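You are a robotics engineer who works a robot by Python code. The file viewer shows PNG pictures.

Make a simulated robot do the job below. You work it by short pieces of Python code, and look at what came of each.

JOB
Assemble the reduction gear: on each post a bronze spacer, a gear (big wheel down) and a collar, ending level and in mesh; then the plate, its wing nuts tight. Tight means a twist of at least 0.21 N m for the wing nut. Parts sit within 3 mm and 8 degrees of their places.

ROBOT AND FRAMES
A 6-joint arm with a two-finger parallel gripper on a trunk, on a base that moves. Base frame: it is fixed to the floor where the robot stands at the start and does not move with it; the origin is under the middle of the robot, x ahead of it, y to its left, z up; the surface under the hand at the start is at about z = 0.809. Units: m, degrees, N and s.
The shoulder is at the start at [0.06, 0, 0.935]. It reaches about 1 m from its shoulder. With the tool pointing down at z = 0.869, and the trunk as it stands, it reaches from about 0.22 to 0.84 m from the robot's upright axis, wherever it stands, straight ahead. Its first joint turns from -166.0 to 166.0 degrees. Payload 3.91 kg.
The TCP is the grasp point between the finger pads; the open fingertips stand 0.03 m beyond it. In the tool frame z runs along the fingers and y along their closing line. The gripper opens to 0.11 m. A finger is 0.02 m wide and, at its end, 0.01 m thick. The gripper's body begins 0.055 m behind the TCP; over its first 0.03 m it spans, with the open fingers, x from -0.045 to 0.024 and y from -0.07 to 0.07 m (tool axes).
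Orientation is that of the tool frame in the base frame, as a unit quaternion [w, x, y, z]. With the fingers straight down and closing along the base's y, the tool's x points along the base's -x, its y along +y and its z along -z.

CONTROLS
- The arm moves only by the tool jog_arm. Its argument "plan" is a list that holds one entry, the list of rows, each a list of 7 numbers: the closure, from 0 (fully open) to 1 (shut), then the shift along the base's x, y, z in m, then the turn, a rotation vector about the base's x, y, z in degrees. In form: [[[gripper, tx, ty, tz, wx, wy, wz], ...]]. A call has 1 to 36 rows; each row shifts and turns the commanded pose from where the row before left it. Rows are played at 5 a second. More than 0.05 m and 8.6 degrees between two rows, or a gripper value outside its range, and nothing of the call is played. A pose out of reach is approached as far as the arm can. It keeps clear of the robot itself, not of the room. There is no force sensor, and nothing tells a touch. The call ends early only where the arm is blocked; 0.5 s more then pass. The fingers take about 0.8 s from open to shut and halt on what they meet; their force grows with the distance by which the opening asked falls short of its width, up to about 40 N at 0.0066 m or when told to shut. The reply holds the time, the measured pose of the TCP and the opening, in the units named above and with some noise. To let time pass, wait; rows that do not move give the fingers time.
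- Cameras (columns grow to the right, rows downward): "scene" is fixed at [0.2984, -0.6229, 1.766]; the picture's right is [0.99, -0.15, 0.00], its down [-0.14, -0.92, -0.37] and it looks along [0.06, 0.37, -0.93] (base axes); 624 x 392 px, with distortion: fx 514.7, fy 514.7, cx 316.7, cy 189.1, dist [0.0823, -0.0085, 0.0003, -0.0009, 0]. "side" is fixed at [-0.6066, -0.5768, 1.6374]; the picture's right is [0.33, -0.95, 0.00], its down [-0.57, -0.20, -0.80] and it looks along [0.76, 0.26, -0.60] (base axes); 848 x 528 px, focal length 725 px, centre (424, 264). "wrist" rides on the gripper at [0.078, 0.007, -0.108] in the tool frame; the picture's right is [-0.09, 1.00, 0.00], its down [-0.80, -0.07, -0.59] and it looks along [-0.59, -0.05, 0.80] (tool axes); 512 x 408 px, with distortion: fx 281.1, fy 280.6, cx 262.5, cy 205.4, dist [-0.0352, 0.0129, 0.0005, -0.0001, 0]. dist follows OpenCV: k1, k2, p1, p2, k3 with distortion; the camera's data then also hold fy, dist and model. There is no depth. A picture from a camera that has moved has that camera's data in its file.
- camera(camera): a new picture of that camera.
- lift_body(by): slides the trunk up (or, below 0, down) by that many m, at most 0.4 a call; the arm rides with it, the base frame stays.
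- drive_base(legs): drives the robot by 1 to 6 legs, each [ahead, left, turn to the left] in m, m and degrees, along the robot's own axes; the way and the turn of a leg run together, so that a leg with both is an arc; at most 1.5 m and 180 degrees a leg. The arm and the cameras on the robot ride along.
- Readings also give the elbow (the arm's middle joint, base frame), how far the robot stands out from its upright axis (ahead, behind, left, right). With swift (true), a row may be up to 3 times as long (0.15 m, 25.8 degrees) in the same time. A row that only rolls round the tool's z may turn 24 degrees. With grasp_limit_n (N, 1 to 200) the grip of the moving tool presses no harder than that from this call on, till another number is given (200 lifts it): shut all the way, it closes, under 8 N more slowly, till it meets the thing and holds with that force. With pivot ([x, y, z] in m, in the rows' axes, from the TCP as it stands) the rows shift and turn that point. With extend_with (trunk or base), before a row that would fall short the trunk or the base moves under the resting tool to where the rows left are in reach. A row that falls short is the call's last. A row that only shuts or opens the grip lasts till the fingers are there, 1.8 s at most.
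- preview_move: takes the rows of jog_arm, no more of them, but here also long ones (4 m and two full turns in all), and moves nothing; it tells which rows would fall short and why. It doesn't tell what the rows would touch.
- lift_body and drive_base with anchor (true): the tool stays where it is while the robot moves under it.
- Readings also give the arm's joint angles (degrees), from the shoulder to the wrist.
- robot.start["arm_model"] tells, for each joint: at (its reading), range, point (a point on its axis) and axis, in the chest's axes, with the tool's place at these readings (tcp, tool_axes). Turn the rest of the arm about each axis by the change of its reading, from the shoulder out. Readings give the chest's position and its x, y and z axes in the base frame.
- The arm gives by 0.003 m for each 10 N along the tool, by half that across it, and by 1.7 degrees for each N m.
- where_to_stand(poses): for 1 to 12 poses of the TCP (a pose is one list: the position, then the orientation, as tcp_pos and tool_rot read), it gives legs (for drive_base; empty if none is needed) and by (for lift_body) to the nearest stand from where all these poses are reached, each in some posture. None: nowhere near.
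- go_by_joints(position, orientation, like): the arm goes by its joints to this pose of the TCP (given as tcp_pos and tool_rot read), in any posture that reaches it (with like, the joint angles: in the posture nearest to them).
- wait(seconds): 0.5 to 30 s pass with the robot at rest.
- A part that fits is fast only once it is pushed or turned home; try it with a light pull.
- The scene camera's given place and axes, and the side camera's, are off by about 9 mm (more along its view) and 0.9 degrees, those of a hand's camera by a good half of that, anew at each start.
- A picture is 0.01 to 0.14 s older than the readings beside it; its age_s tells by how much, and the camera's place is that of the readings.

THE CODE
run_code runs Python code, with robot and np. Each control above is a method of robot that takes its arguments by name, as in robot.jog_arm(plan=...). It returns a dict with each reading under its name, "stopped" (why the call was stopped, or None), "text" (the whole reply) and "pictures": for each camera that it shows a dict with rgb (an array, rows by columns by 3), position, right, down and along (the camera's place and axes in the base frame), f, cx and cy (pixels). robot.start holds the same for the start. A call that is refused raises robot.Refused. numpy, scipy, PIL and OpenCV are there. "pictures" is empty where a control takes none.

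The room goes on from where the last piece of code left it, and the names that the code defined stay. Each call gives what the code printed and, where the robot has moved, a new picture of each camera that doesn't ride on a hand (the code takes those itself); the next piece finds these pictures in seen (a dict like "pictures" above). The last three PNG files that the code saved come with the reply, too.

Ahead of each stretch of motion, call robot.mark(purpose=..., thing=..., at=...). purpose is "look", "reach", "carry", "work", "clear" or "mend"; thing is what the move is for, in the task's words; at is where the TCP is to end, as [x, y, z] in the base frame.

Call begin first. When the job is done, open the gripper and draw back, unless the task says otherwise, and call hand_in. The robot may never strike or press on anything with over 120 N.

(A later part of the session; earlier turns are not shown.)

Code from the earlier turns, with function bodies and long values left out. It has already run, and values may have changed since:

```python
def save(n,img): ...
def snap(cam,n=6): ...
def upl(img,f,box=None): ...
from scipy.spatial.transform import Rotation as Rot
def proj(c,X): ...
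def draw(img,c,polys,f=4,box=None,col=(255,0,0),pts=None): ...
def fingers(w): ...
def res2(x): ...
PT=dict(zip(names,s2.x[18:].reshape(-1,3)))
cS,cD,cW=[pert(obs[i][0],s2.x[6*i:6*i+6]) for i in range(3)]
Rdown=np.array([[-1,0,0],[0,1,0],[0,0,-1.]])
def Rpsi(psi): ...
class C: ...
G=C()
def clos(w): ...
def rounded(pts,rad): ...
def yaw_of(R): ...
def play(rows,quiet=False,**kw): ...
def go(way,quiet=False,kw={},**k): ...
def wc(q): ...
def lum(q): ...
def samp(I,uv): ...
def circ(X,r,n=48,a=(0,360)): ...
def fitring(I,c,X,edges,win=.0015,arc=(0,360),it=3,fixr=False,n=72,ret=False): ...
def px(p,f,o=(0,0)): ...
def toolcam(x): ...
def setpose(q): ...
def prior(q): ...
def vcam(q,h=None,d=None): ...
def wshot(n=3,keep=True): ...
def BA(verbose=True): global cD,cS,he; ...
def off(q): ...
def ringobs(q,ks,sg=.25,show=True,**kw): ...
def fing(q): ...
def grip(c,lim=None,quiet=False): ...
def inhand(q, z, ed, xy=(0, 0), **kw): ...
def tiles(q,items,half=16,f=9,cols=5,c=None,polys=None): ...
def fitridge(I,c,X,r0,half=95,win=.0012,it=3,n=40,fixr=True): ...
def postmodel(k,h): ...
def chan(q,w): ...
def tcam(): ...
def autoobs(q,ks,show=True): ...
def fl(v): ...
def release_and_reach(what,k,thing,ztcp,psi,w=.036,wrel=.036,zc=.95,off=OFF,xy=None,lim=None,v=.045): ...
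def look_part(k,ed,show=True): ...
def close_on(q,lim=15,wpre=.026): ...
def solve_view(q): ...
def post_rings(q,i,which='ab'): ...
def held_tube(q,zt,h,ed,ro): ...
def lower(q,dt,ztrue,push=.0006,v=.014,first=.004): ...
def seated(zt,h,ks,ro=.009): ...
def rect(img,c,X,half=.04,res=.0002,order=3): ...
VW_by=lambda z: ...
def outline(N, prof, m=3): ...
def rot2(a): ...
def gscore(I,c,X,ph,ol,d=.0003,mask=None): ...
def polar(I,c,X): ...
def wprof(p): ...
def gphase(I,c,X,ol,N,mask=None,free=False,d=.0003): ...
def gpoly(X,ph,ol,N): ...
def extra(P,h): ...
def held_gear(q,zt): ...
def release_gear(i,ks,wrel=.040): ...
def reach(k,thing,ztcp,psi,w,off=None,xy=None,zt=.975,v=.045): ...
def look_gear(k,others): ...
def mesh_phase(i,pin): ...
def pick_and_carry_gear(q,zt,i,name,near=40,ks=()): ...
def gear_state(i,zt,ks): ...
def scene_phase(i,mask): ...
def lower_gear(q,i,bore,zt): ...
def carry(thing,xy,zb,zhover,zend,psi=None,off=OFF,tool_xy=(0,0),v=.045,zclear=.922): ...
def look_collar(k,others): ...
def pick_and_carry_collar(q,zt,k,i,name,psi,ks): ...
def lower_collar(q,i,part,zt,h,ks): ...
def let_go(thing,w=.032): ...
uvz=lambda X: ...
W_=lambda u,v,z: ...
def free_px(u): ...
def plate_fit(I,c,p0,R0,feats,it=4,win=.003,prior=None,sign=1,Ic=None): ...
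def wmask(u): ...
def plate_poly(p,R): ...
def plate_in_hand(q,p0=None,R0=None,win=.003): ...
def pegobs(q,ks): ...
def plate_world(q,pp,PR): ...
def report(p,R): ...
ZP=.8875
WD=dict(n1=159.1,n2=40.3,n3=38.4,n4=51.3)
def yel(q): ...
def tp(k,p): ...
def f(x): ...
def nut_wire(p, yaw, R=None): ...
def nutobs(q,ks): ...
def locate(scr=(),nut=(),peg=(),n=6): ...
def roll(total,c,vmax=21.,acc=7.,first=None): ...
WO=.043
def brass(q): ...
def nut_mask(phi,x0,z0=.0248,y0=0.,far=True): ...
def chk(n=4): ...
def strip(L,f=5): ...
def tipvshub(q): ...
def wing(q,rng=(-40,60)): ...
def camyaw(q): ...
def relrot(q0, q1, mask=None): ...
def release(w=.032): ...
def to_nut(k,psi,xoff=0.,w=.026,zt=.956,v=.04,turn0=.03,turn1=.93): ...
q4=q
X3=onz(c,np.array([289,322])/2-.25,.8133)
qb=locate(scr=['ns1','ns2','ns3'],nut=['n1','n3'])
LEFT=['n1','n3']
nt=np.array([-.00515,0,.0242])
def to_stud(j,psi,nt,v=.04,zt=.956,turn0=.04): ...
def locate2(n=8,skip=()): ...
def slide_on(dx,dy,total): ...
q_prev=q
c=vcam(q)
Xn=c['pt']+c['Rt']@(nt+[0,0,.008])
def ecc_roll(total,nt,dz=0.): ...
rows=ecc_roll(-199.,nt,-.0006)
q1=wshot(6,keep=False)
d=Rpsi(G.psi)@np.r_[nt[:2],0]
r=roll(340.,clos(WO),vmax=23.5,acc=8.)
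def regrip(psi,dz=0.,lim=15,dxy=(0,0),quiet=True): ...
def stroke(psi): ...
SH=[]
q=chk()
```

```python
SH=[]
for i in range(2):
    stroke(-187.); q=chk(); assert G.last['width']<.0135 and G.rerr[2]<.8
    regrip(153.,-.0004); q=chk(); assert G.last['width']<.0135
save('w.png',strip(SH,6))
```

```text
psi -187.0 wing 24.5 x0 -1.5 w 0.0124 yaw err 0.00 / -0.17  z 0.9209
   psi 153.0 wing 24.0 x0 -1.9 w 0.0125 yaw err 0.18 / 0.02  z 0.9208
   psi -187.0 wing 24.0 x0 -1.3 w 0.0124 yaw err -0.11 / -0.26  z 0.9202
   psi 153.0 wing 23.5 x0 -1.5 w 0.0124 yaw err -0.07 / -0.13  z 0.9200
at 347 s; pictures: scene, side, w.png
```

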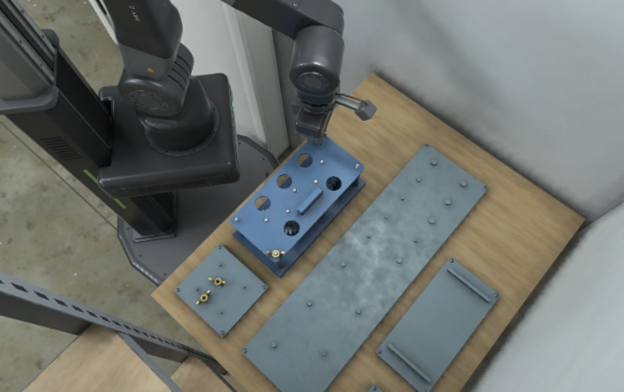

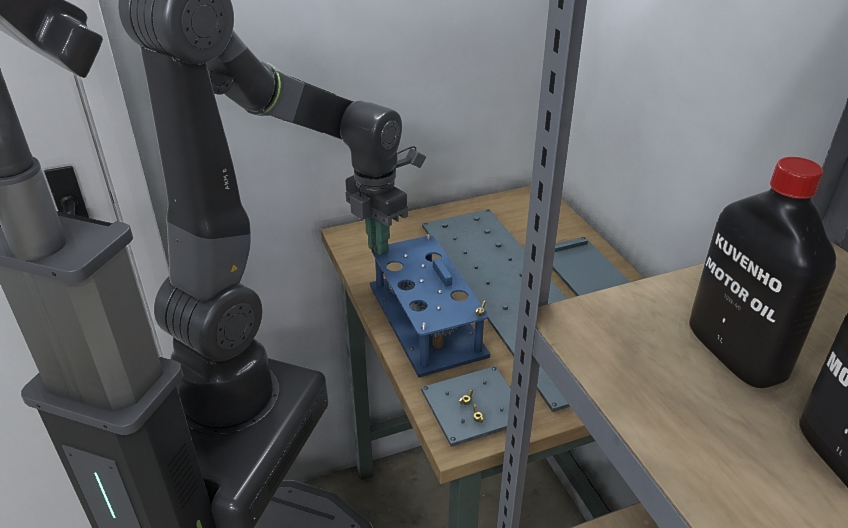

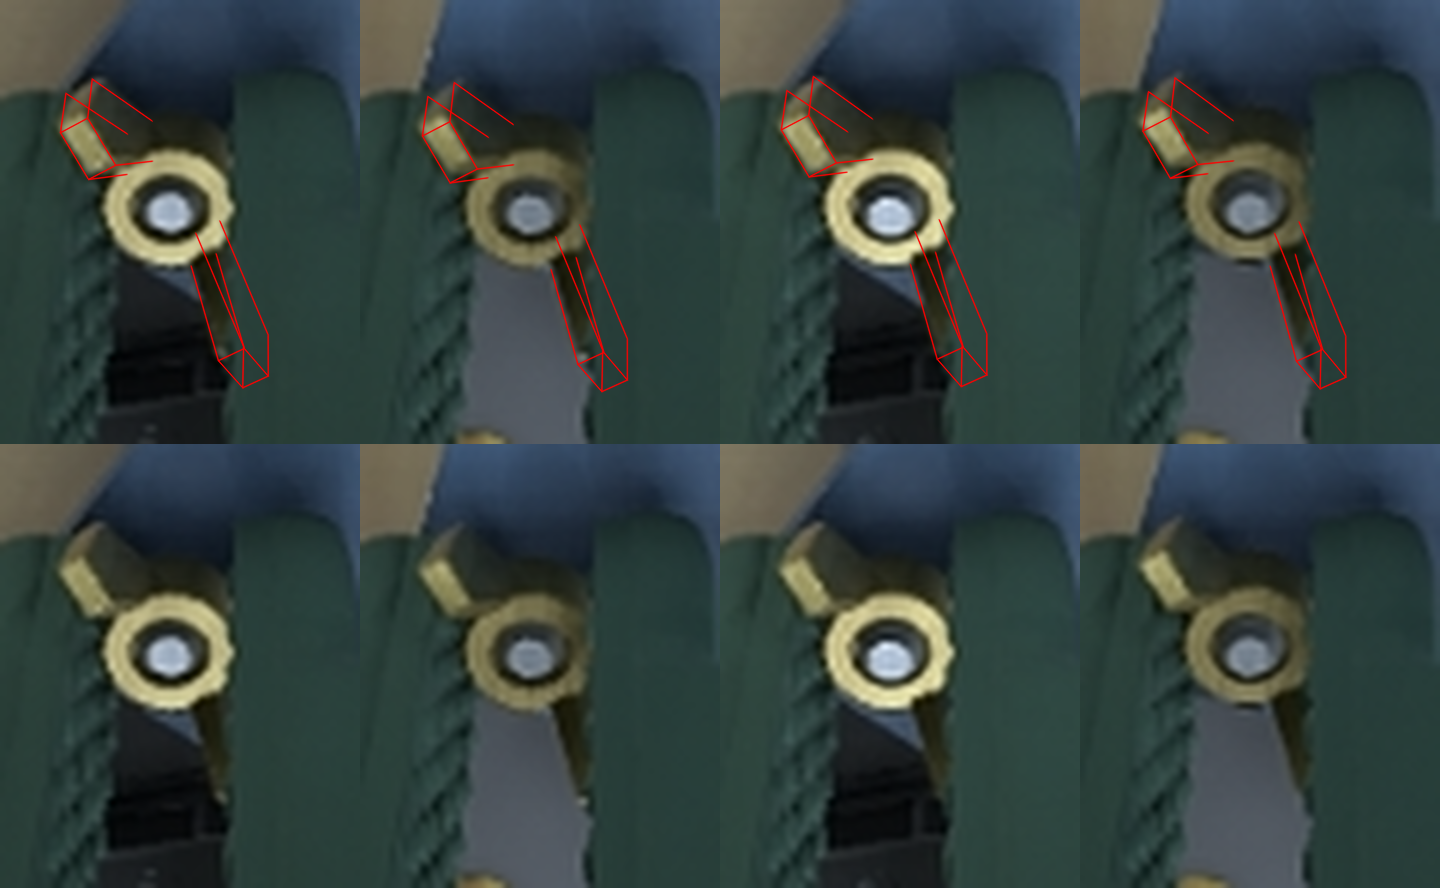

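```python
def lag(q): return (G.rerr[2]+Rot.from_matrix(q['Rt']@Rpsi(G.psi).T).as_rotvec(degrees=True)[2]+.13)/2
def tighten(first,step=30.,nmax=3,want=.58):
    global SH
    SH=[]; stroke(G.psi-first); q=chk(6); L=[lag(q)]
    for i in range(nmax):
        if L[-1]>.85 or (len(L)>1 and np.mean(L[-2:])>want-.06 and L[-1]>want) or G.last['width']>.0135: break
        play(roll(-step,1.,vmax=8,acc=5),quiet=True); q=chk(6); L.append(lag(q))
    print('lags',np.round(L,2)); return q
q=tighten(220.)
save('w.png',strip(SH,6))
```

```text
psi -67.0 wing 24.0 x0 -1.1 w 0.0125 yaw err 0.26 / 0.04  z 0.9199
   psi -97.0 wing 25.5 x0 -0.5 w 0.0126 yaw err 0.51 / 0.44  z 0.9201
   psi -127.0 wing 25.0 x0 -0.5 w 0.0127 yaw err 0.85 / 0.68  z 0.9198
lags [0.21 0.54 0.83]
at 353 s; pictures: scene, side, w.png
```

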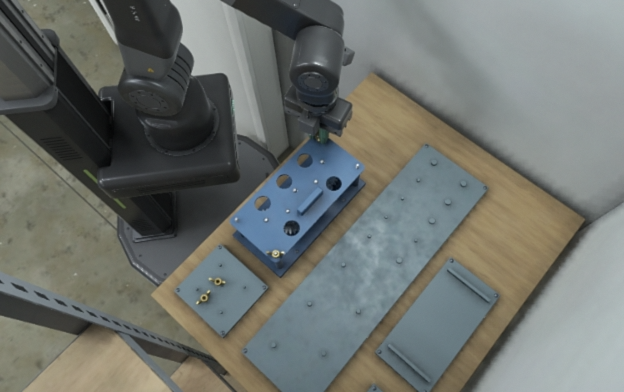

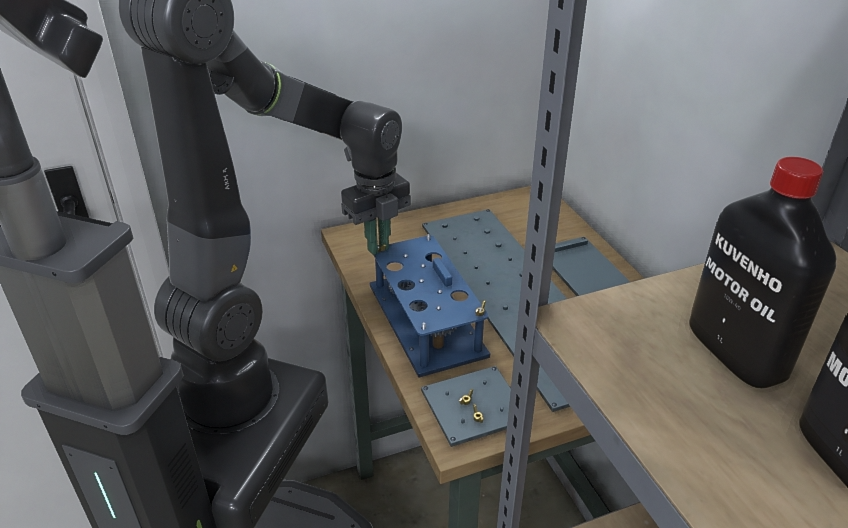

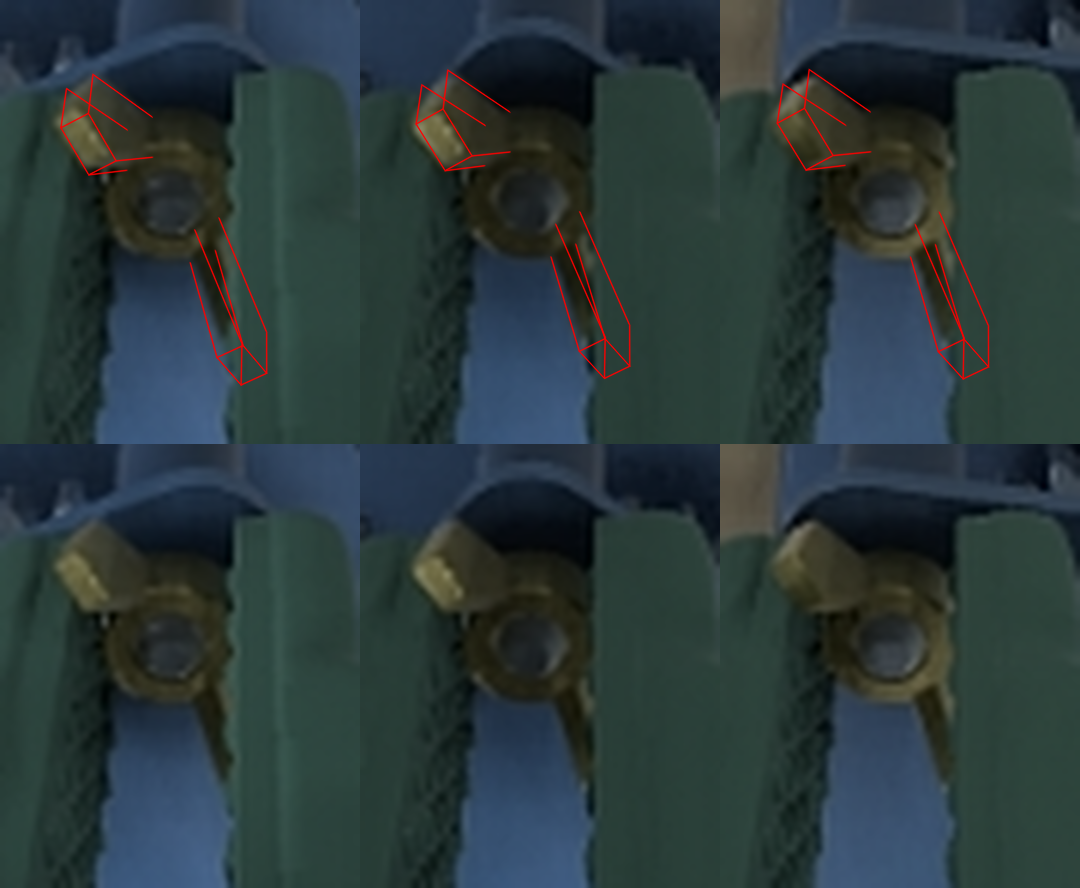

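```python
q0,q1=release()
save('w.png',upl(q1['rgb'],2))
save('w2.png',np.hstack([upl(z_['rgb'],10,(215,135,290,210)) for z_ in (q0,q1)]))
# peg beside the next nut, from two earlier views
T=[]
for v in (q4,qb):
    T.append(tiles(v,[('p3',X3)],half=14,f=15,cols=1,polys=[circ(np.r_[X3[:2],z],.0025) for z in (.8081,.8133)]))
save('t.png',np.hstack(T))
```

```text
spring-back 0.69 deg by picture (87 points, 0.23 px), 0.51 by readings -> 0.41 N m [ 0.1  -0.49  0.99] [ 0.1  -0.04] w 0.0315
at 354 s; pictures: scene, side, w.png, w2.png, t.png
```

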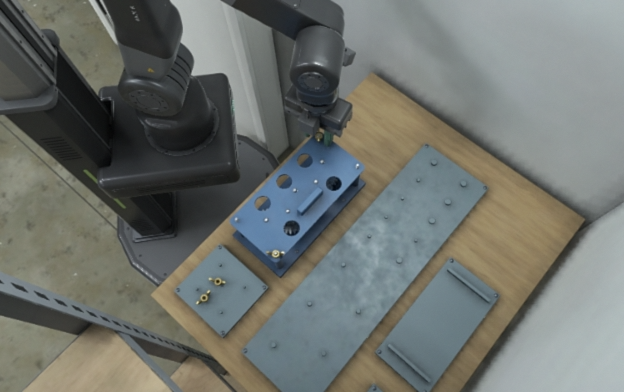

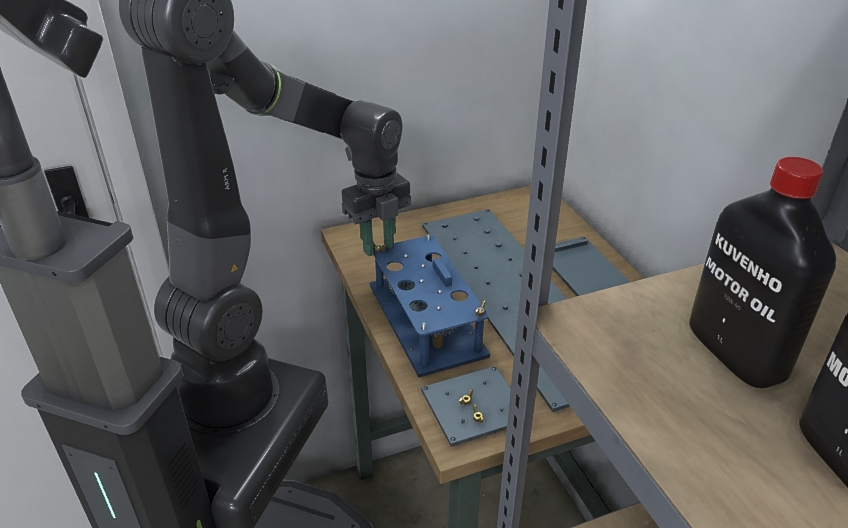

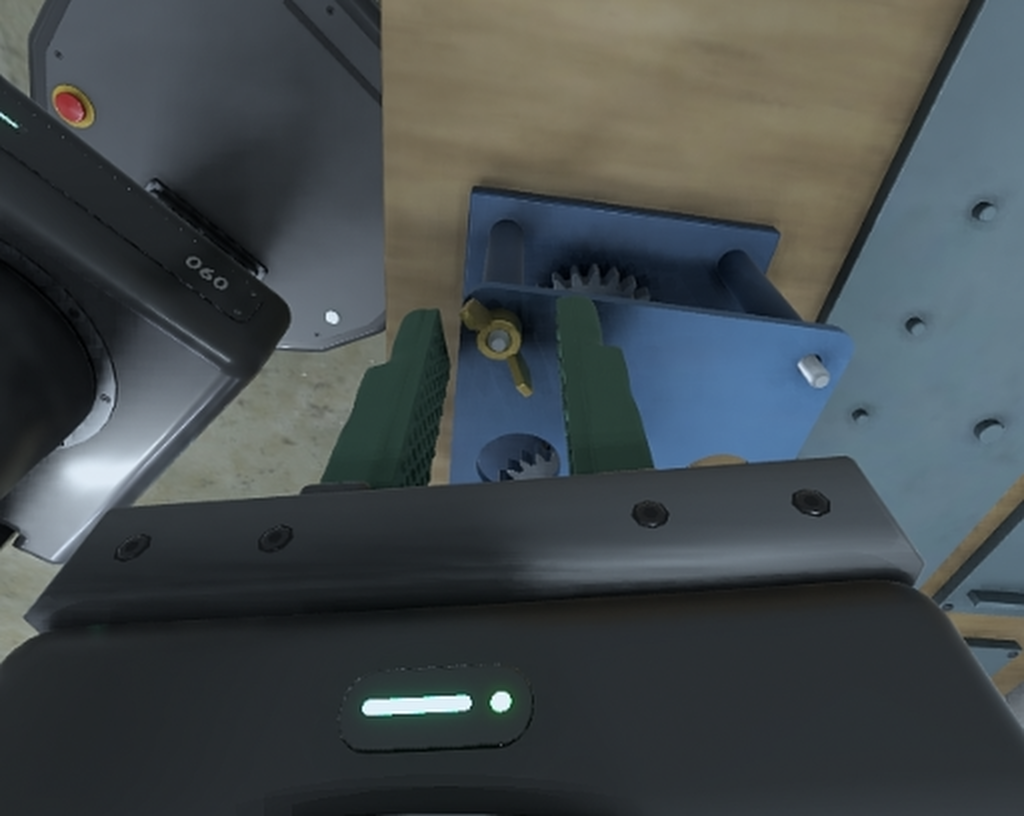

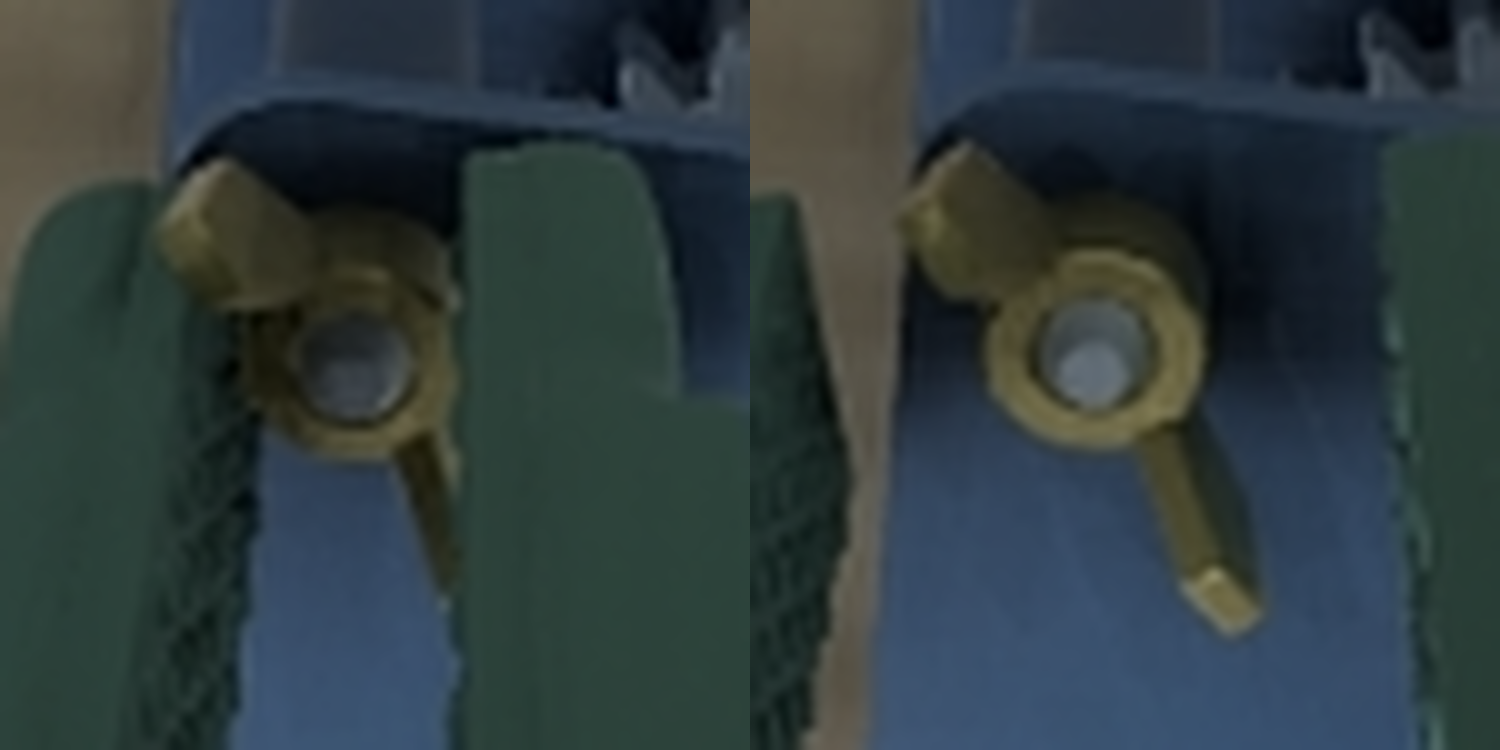

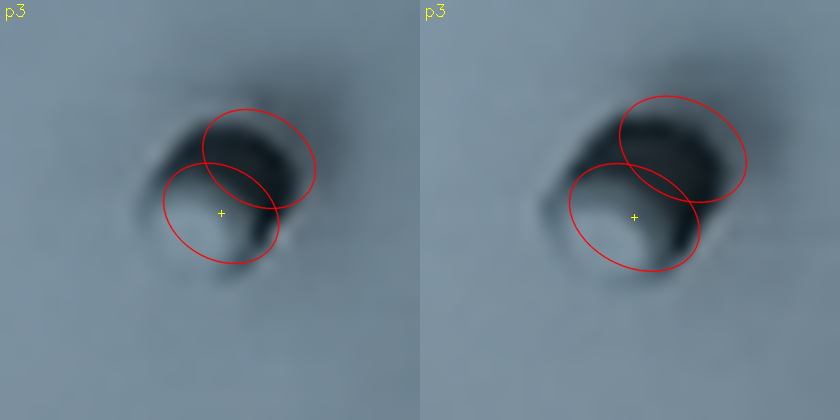

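```python
s=snap('scene'); d=snap('side')
j1=G.last['joint angles'][0]; ax=Rot.from_euler('z',-(j1-43.94),degrees=True).apply([.694,.72,0]); fw=np.array([ax[1],-ax[0],0]); C6=np.array(G.last['tcp_pos'])+[0,0,.205]
def disc(C6,ax,fw,l,r): t=np.linspace(0,2*np.pi,40); return C6+l*ax+r*(np.cos(t)[:,None]*fw+np.sin(t)[:,None]*np.array([0,0,1.]))
pl=[disc(C6,ax,fw,l,.043) for l in (-.045,.045)]
u=proj(cS,C6).astype(int); v=proj(cD,C6).astype(int)
save('s.png',np.hstack([draw(s['rgb'],cS,pl,f=6,box=(u[0]-60,max(0,u[1]-60),u[0]+60,max(0,u[1]-60)+130)),draw(d['rgb'],cD,pl,f=6,box=(v[0]-60,v[1]-60,v[0]+60,v[1]+70))]))
# the same housing at the next nut, and the shelf's front plane
P0=np.array([.0655,-.5049,0]); nn=np.array([.766,.643,0]); tt=np.array([.643,-.766,0])
az=np.degrees(np.arctan2(PT['n3'][1],PT['n3'][0]-.06)); ax3=np.array([np.cos(np.radians(az+84.5+3)),np.sin(np.radians(az+84.5+3)),0]); 
ax3=Rot.from_euler('z',-(76-43.94),degrees=True).apply([.694,.72,0]); fw3=np.array([ax3[1],-ax3[0],0]); C3=np.r_[PT['n3'][:2],.84+.205]
pl3=[disc(C3,ax3,fw3,l,.043) for l in (-.045,.045)]; print('clearance',min(((p-P0)@nn).min() for p in pl3),ax3)
fr=[[P0+tt*a+[0,0,z] for a in (-.06,.2)] for z in (1.065,1.10)]+[[P0+tt*a+[0,0,z] for z in np.linspace(.8,1.3,6)] for a in (-.035,0)]
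save('d.png',draw(d['rgb'],cD,pl3+fr,f=3,box=(400,180,760,500)))
save('s2.png',draw(s['rgb'],cS,pl3+fr,f=4,box=(0,200,300,392)))
```

```text
clearance 0.025444086948375116 [0.9703 0.2418 0.    ]
at 354 s; pictures: s.png, d.png, s2.png
```

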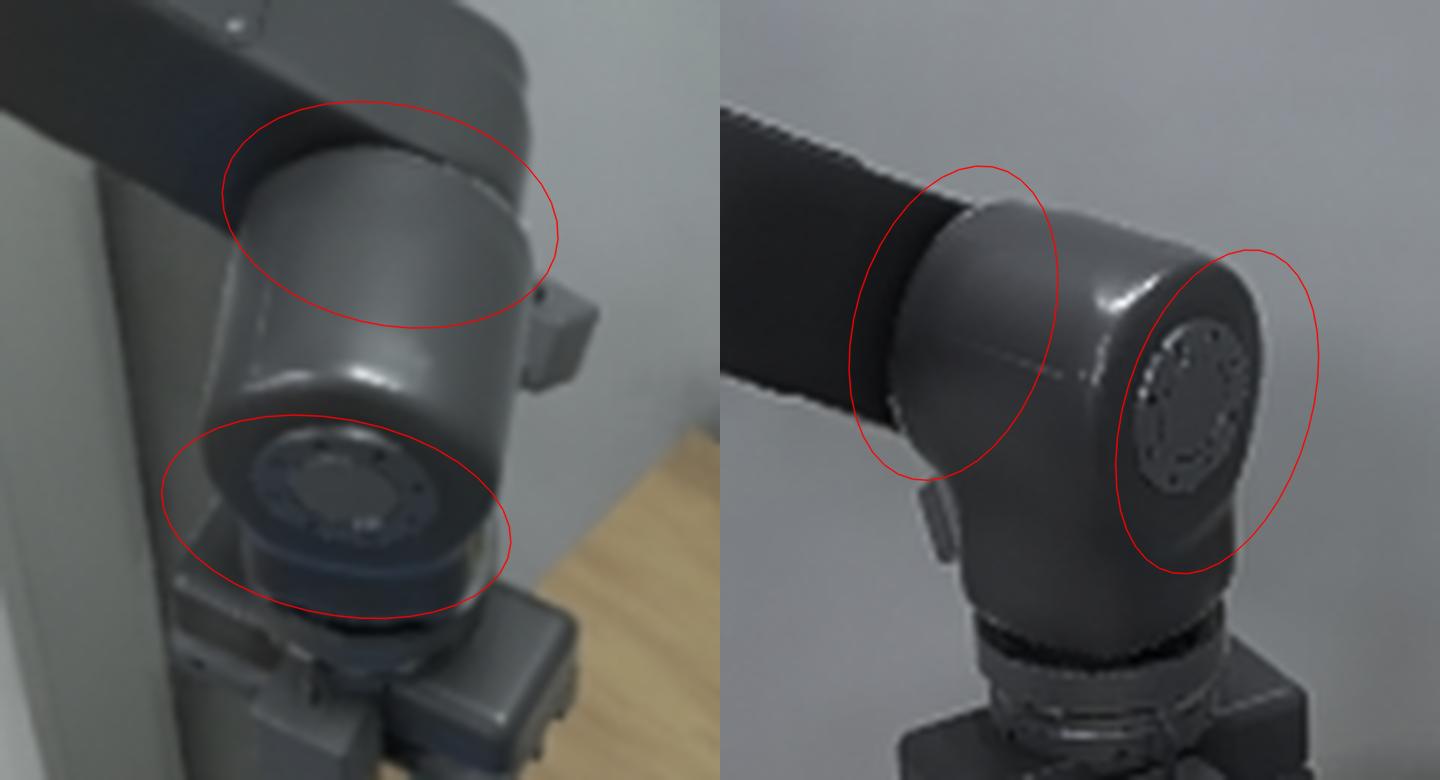

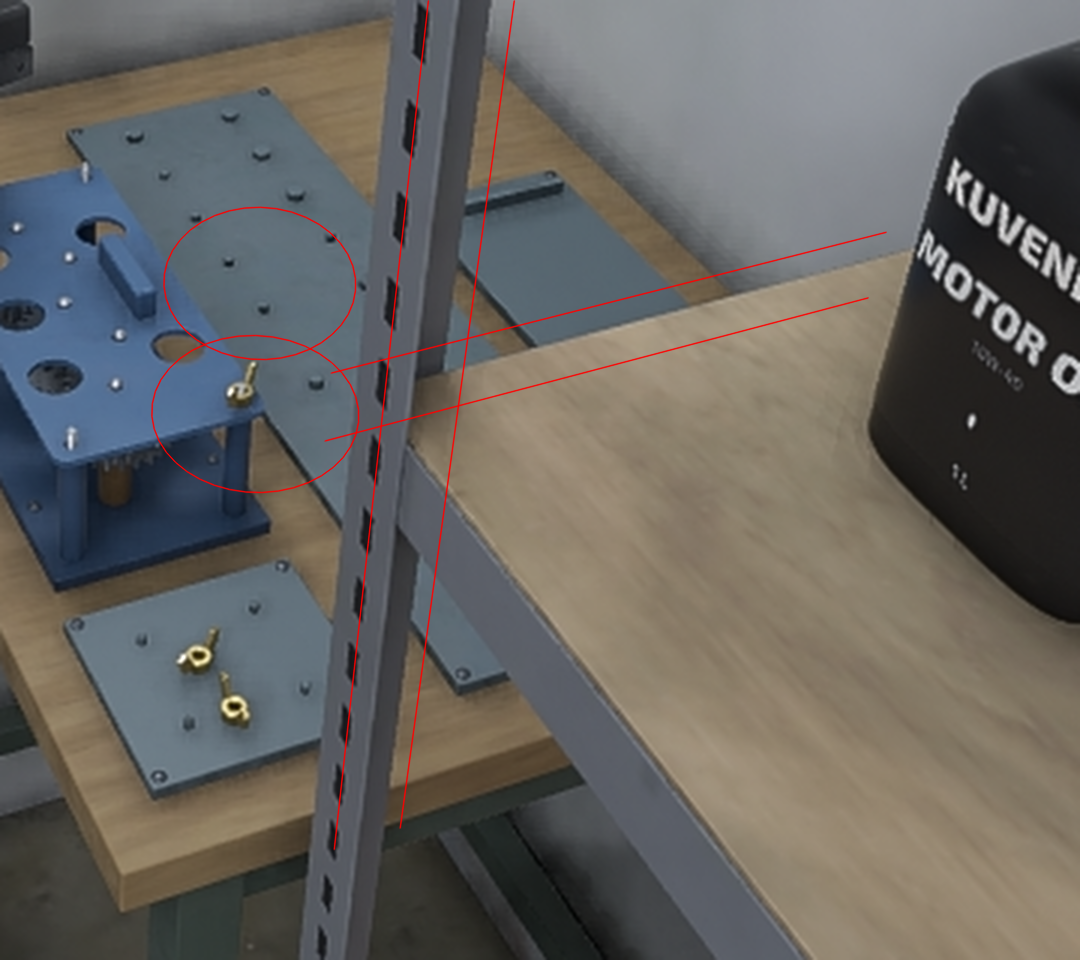

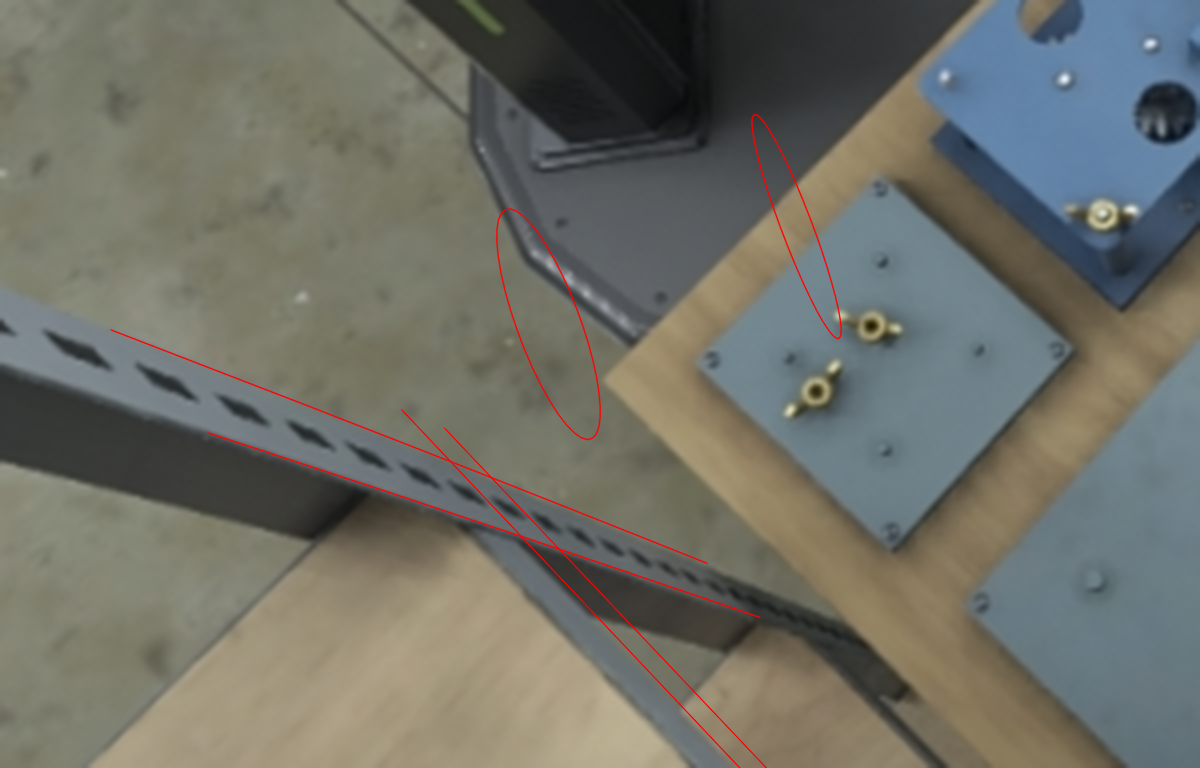

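```python
rows,tr=to_nut('n3',-141.6,w=.017,v=.045)
for i,r in enumerate(rows): r[0]=clos(.017) if i>=3 else G.c
print(np.round(tr,3))
play(rows)
q=locate(scr=['ns1','ns2','ns3'],nut=LEFT); c=vcam(q)
tn=c['Rt'].T@(PT['n3']-c['pt']); print('nut in tool',np.round(tn*1e3,2))
save('w.png',draw(q['rgb'],c,q['pl']+fing(q),f=2))
p3=X3+np.array([-.0009,0,0])
save('w2.png',draw(q['rgb'],c,nut_wire(PT['n3'],WD['n3'])+[circ(p3,.0026)],f=9,box=(185,105,305,205))); print('peg in tool',np.round(c['Rt'].T@(p3-c['pt'])*1e3,2))
```

```text
[[   0.111    0.049    0.926 -127.   ]
 [   0.111    0.049    0.944 -127.   ]
 [   0.087    0.046    0.956 -127.872]
 [   0.045    0.043    0.956 -129.407]
 [   0.       0.039    0.956 -131.052]
 [  -0.045    0.035    0.956 -132.696]
 [  -0.089    0.031    0.956 -134.34 ]
 [  -0.134    0.026    0.956 -135.985]
 [  -0.179    0.022    0.956 -137.629]
 [  -0.223    0.018    0.953 -139.273]
 [  -0.247    0.016    0.921 -140.808]
 [  -0.247    0.016    0.891 -141.6  ]
 [  -0.247    0.016    0.873 -141.6  ]
 [  -0.247    0.016    0.867 -141.6  ]]
t 356.9 n 14 cmd [ 0.0977 -0.4116  0.8666] -141.6 err mm [-0.77 -1.9  -1.4 ] rot [-0.04  0.11  0.14] w 0.0165 j [75.7, 28.3, 0.0, 100.7, 0.0, 50.9, 65.6] chest z 0.9355 
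['ns3', 'n1', 'n3'] view rms 0.18 true-cmd [-0.22 -0.69 -0.82] -tcp [0.55 1.21 0.58] rot [-0.07 -0.    0.01]
nut in tool [ 0.8   0.95 49.68]
peg in tool [  2.36 -22.05  52.46]
at 357 s; pictures: scene, side, w.png, w2.png
```

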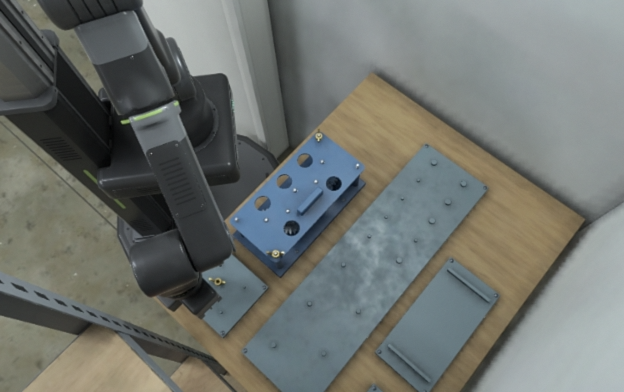

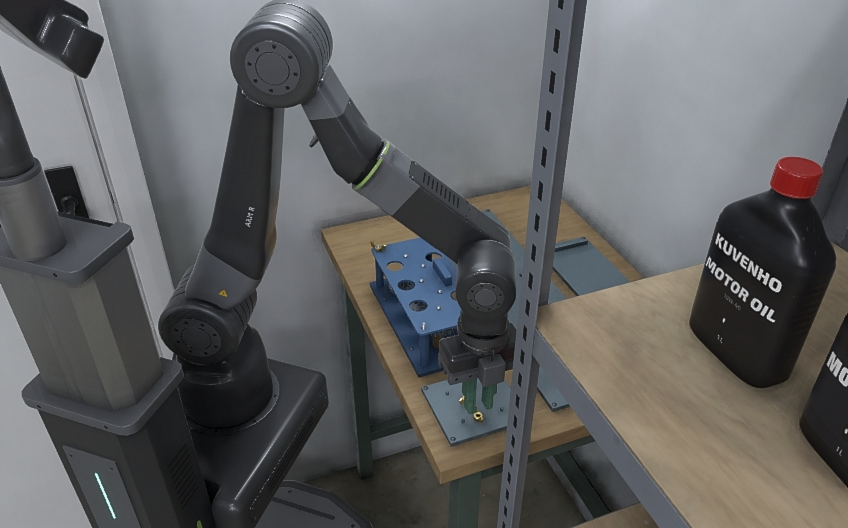

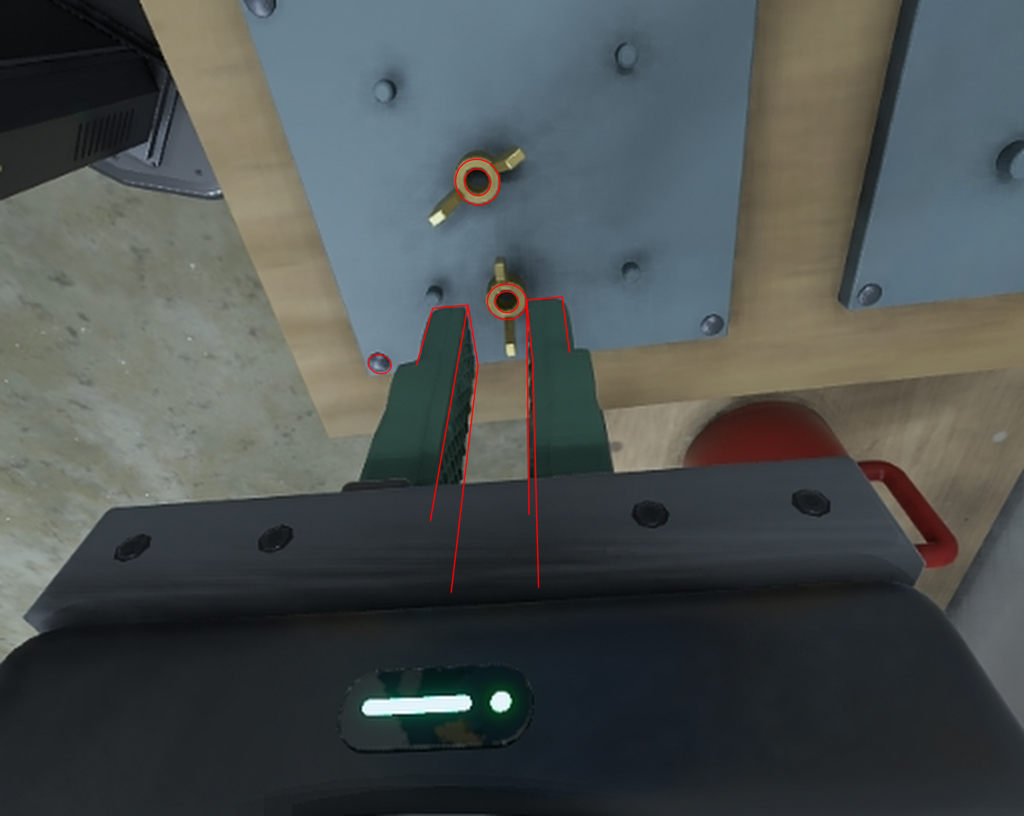

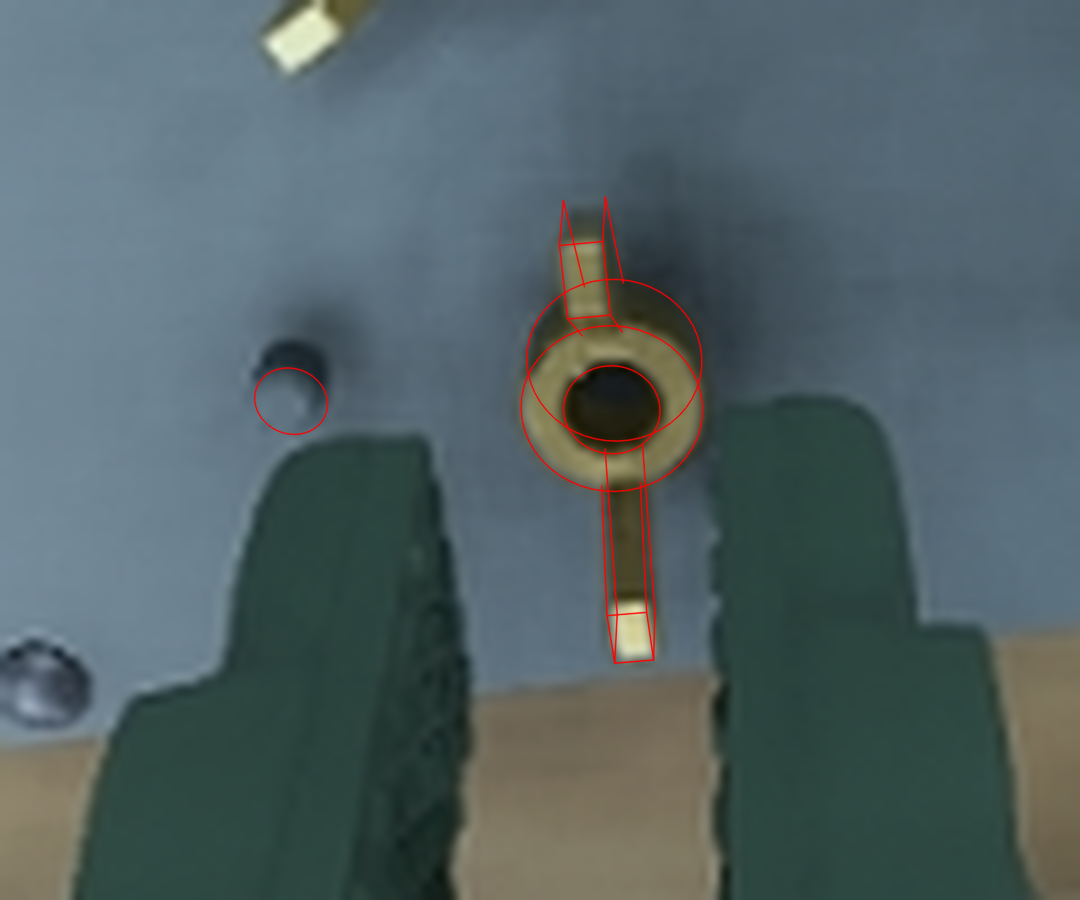

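```python
d=c['Rt']@(tn-[0,-.0001,.0243]); print(np.round(d*1e3,2))
rows=[[G.c,float(d[0]*a),float(d[1]*a),float(d[2]*b),0,0,0] for a,b in [(.6,.12),(.4,.27),(0,.29),(0,.21),(0,.11)]]
play(rows)
qb=locate(scr=['ns3'],nut=['n1']); cb=vcam(qb); tn=cb['Rt'].T@(PT['n3']-cb['pt']); print('nut in tool',np.round(tn*1e3,2))
assert tn[2]<.0255
if abs(tn[0])>.0007:
    d=cb['Rt']@np.r_[tn[0],0,0]; play([[G.c,float(d[0]),float(d[1]),0,0,0,0],[1.,0,0,0,0,0,0]],grasp_limit_n=20)
else: play([[1.,0,0,0,0,0,0]],grasp_limit_n=20)
q=locate(scr=['ns3'],nut=['n1']); c=vcam(q); tn=c['Rt'].T@(PT['n3']-c['pt']); print('nut in tool',np.round(tn*1e3,2))
save('w2.png',np.hstack([draw(q['rgb'],tcam(),p_,f=11,box=(215,135,285,220)) for p_ in (nut_wire(Rdown@tn,0),[])]))
```

```text
[  1.28  -0.36 -25.38]
t 358.4 n 5 cmd [ 0.0989 -0.412   0.8412] -141.6 err mm [-0.04 -2.14 -1.12] rot [0.   0.   0.14] w 0.0165 j [75.6, 31.1, 0.0, 101.9, 0.0, 46.9, 65.8] chest z 0.9355 
['ns3', 'n1'] view rms 0.14 true-cmd [ 0.01 -0.66 -0.81] -tcp [0.05 1.48 0.32] rot [-0.04 -0.06  0.06]
nut in tool [-0.22 -0.22 24.31]
t 359.5 n 1 cmd [ 0.0989 -0.412   0.8412] -141.6 err mm [-0.54 -2.24 -1.42] rot [ 0.15 -0.07  0.24] w 0.0115 j [75.7, 31.2, 0.0, 101.8, 0.1, 47.1, 65.6] chest z 0.9355 
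['ns3', 'n1'] view rms 0.17 true-cmd [-0.53 -0.88 -1.17] -tcp [0.01 1.36 0.25] rot [ 0.07 -0.07  0.07]
nut in tool [ 0.31 -0.03 23.95]
at 359 s; pictures: scene, side, w2.png
```

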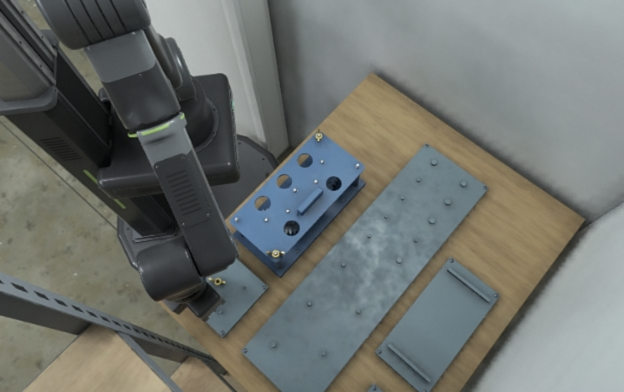

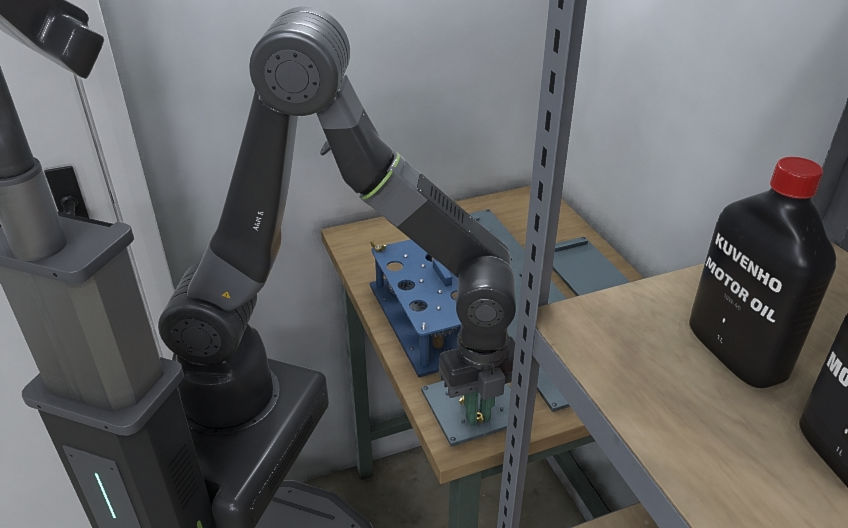

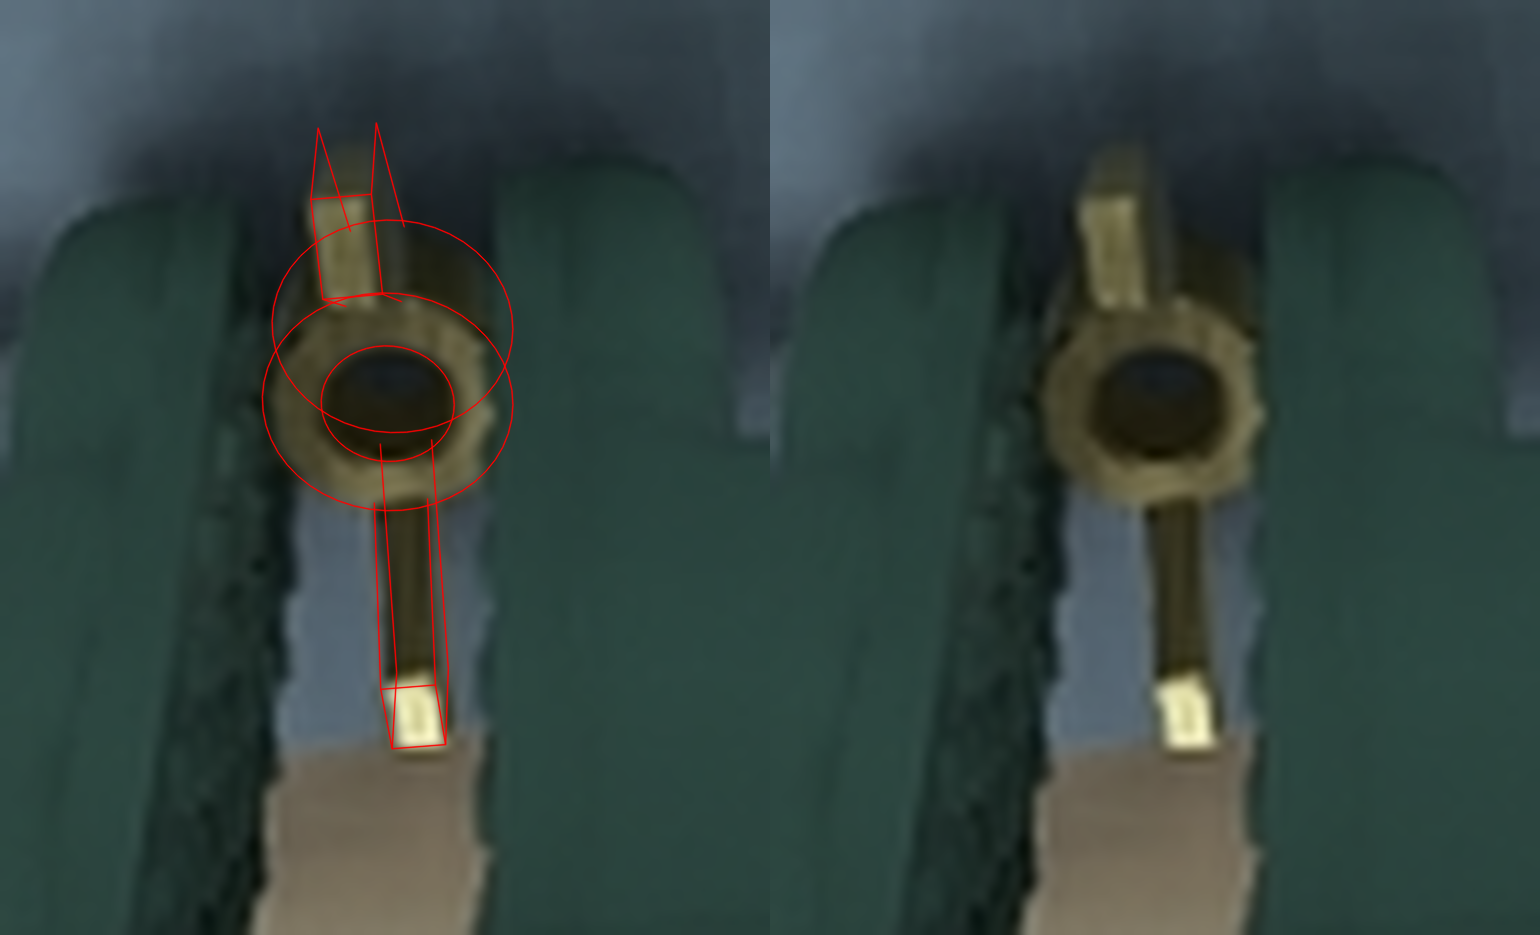

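```python
LEFT=['n1']; nt=np.array([.0003,0,.0240]); OFF=np.array([.0010,-.0005,-.0008])
rows,tr=to_stud('B',8.,nt,turn0=.08); print(np.round(tr,3)); print(robot.preview_move(plan=[rows])['text'])
play(rows)
q=locate2(skip=('A','C')); c=vcam(q)
Xn=c['pt']+c['Rt']@(nt+[0,0,.008]); e=Xn-PT['B']; print('nut bottom - stud tip',np.round(e*1e3,2))
save('w.png',draw(q['rgb'],c,q['pl'],f=3,box=(0,0,512,300)))
save('w2.png',np.hstack([draw(q['rgb'],c,p_,f=11,box=(215,125,285,210)) for p_ in (nut_wire(c['pt']+c['Rt']@nt,yaw_of(c['Rt'])),[circ(PT['B'],.002),circ(np.r_[PT['B'][:2],ZP],.003)])]))
```

```text
[[  -0.247    0.015    0.847 -141.6  ]
 [  -0.247    0.015    0.865 -141.6  ]
 [  -0.247    0.015    0.886 -141.6  ]
 [  -0.247    0.015    0.908 -141.6  ]
 [  -0.244    0.015    0.929 -138.655]
 [  -0.233    0.013    0.947 -130.362]
 [  -0.215    0.01     0.955 -122.069]
 [  -0.194    0.006    0.956 -113.775]
 [  -0.173    0.002    0.956 -105.482]
 [  -0.152   -0.001    0.956  -97.189]
 [  -0.131   -0.005    0.956  -88.896]
 [  -0.11    -0.009    0.956  -80.603]
 [  -0.089   -0.012    0.956  -72.31 ]
 [  -0.068   -0.016    0.956  -64.017]
 [  -0.047   -0.019    0.956  -55.724]
 [  -0.026   -0.023    0.956  -47.431]
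 [  -0.005   -0.027    0.956  -39.138]
 [   0.016   -0.03     0.956  -30.845]
 [   0.037   -0.034    0.956  -22.552]
 [   0.058   -0.038    0.956  -14.259]
 [   0.079   -0.041    0.956   -5.966]
 [   0.099   -0.045    0.955    2.327]
 [   0.111   -0.047    0.944    8.   ]
 [   0.112   -0.047    0.938    8.   ]]
every row is in reach
t 364.7 n 24 cmd [ 0.4118 -0.2266  0.9376] 8.0 err mm [ 2.09 -1.78 -0.41] rot [ 0.    0.   -0.09] w 0.0115 j [23.8, 22.3, 0.0, 94.9, -0.1, 62.8, -31.7] chest z 0.9346 
['P1', 'k1', 'k2', 'k4'] view rms 0.15 true-cmd [ 1.04 -0.87 -0.15] -tcp [-1.05  0.91  0.26] rot [ 0.06  0.03 -0.05]
nut bottom - stud tip [ 0.02 -0.34  8.15]
at 365 s; pictures: scene, side, w.png, w2.png
```

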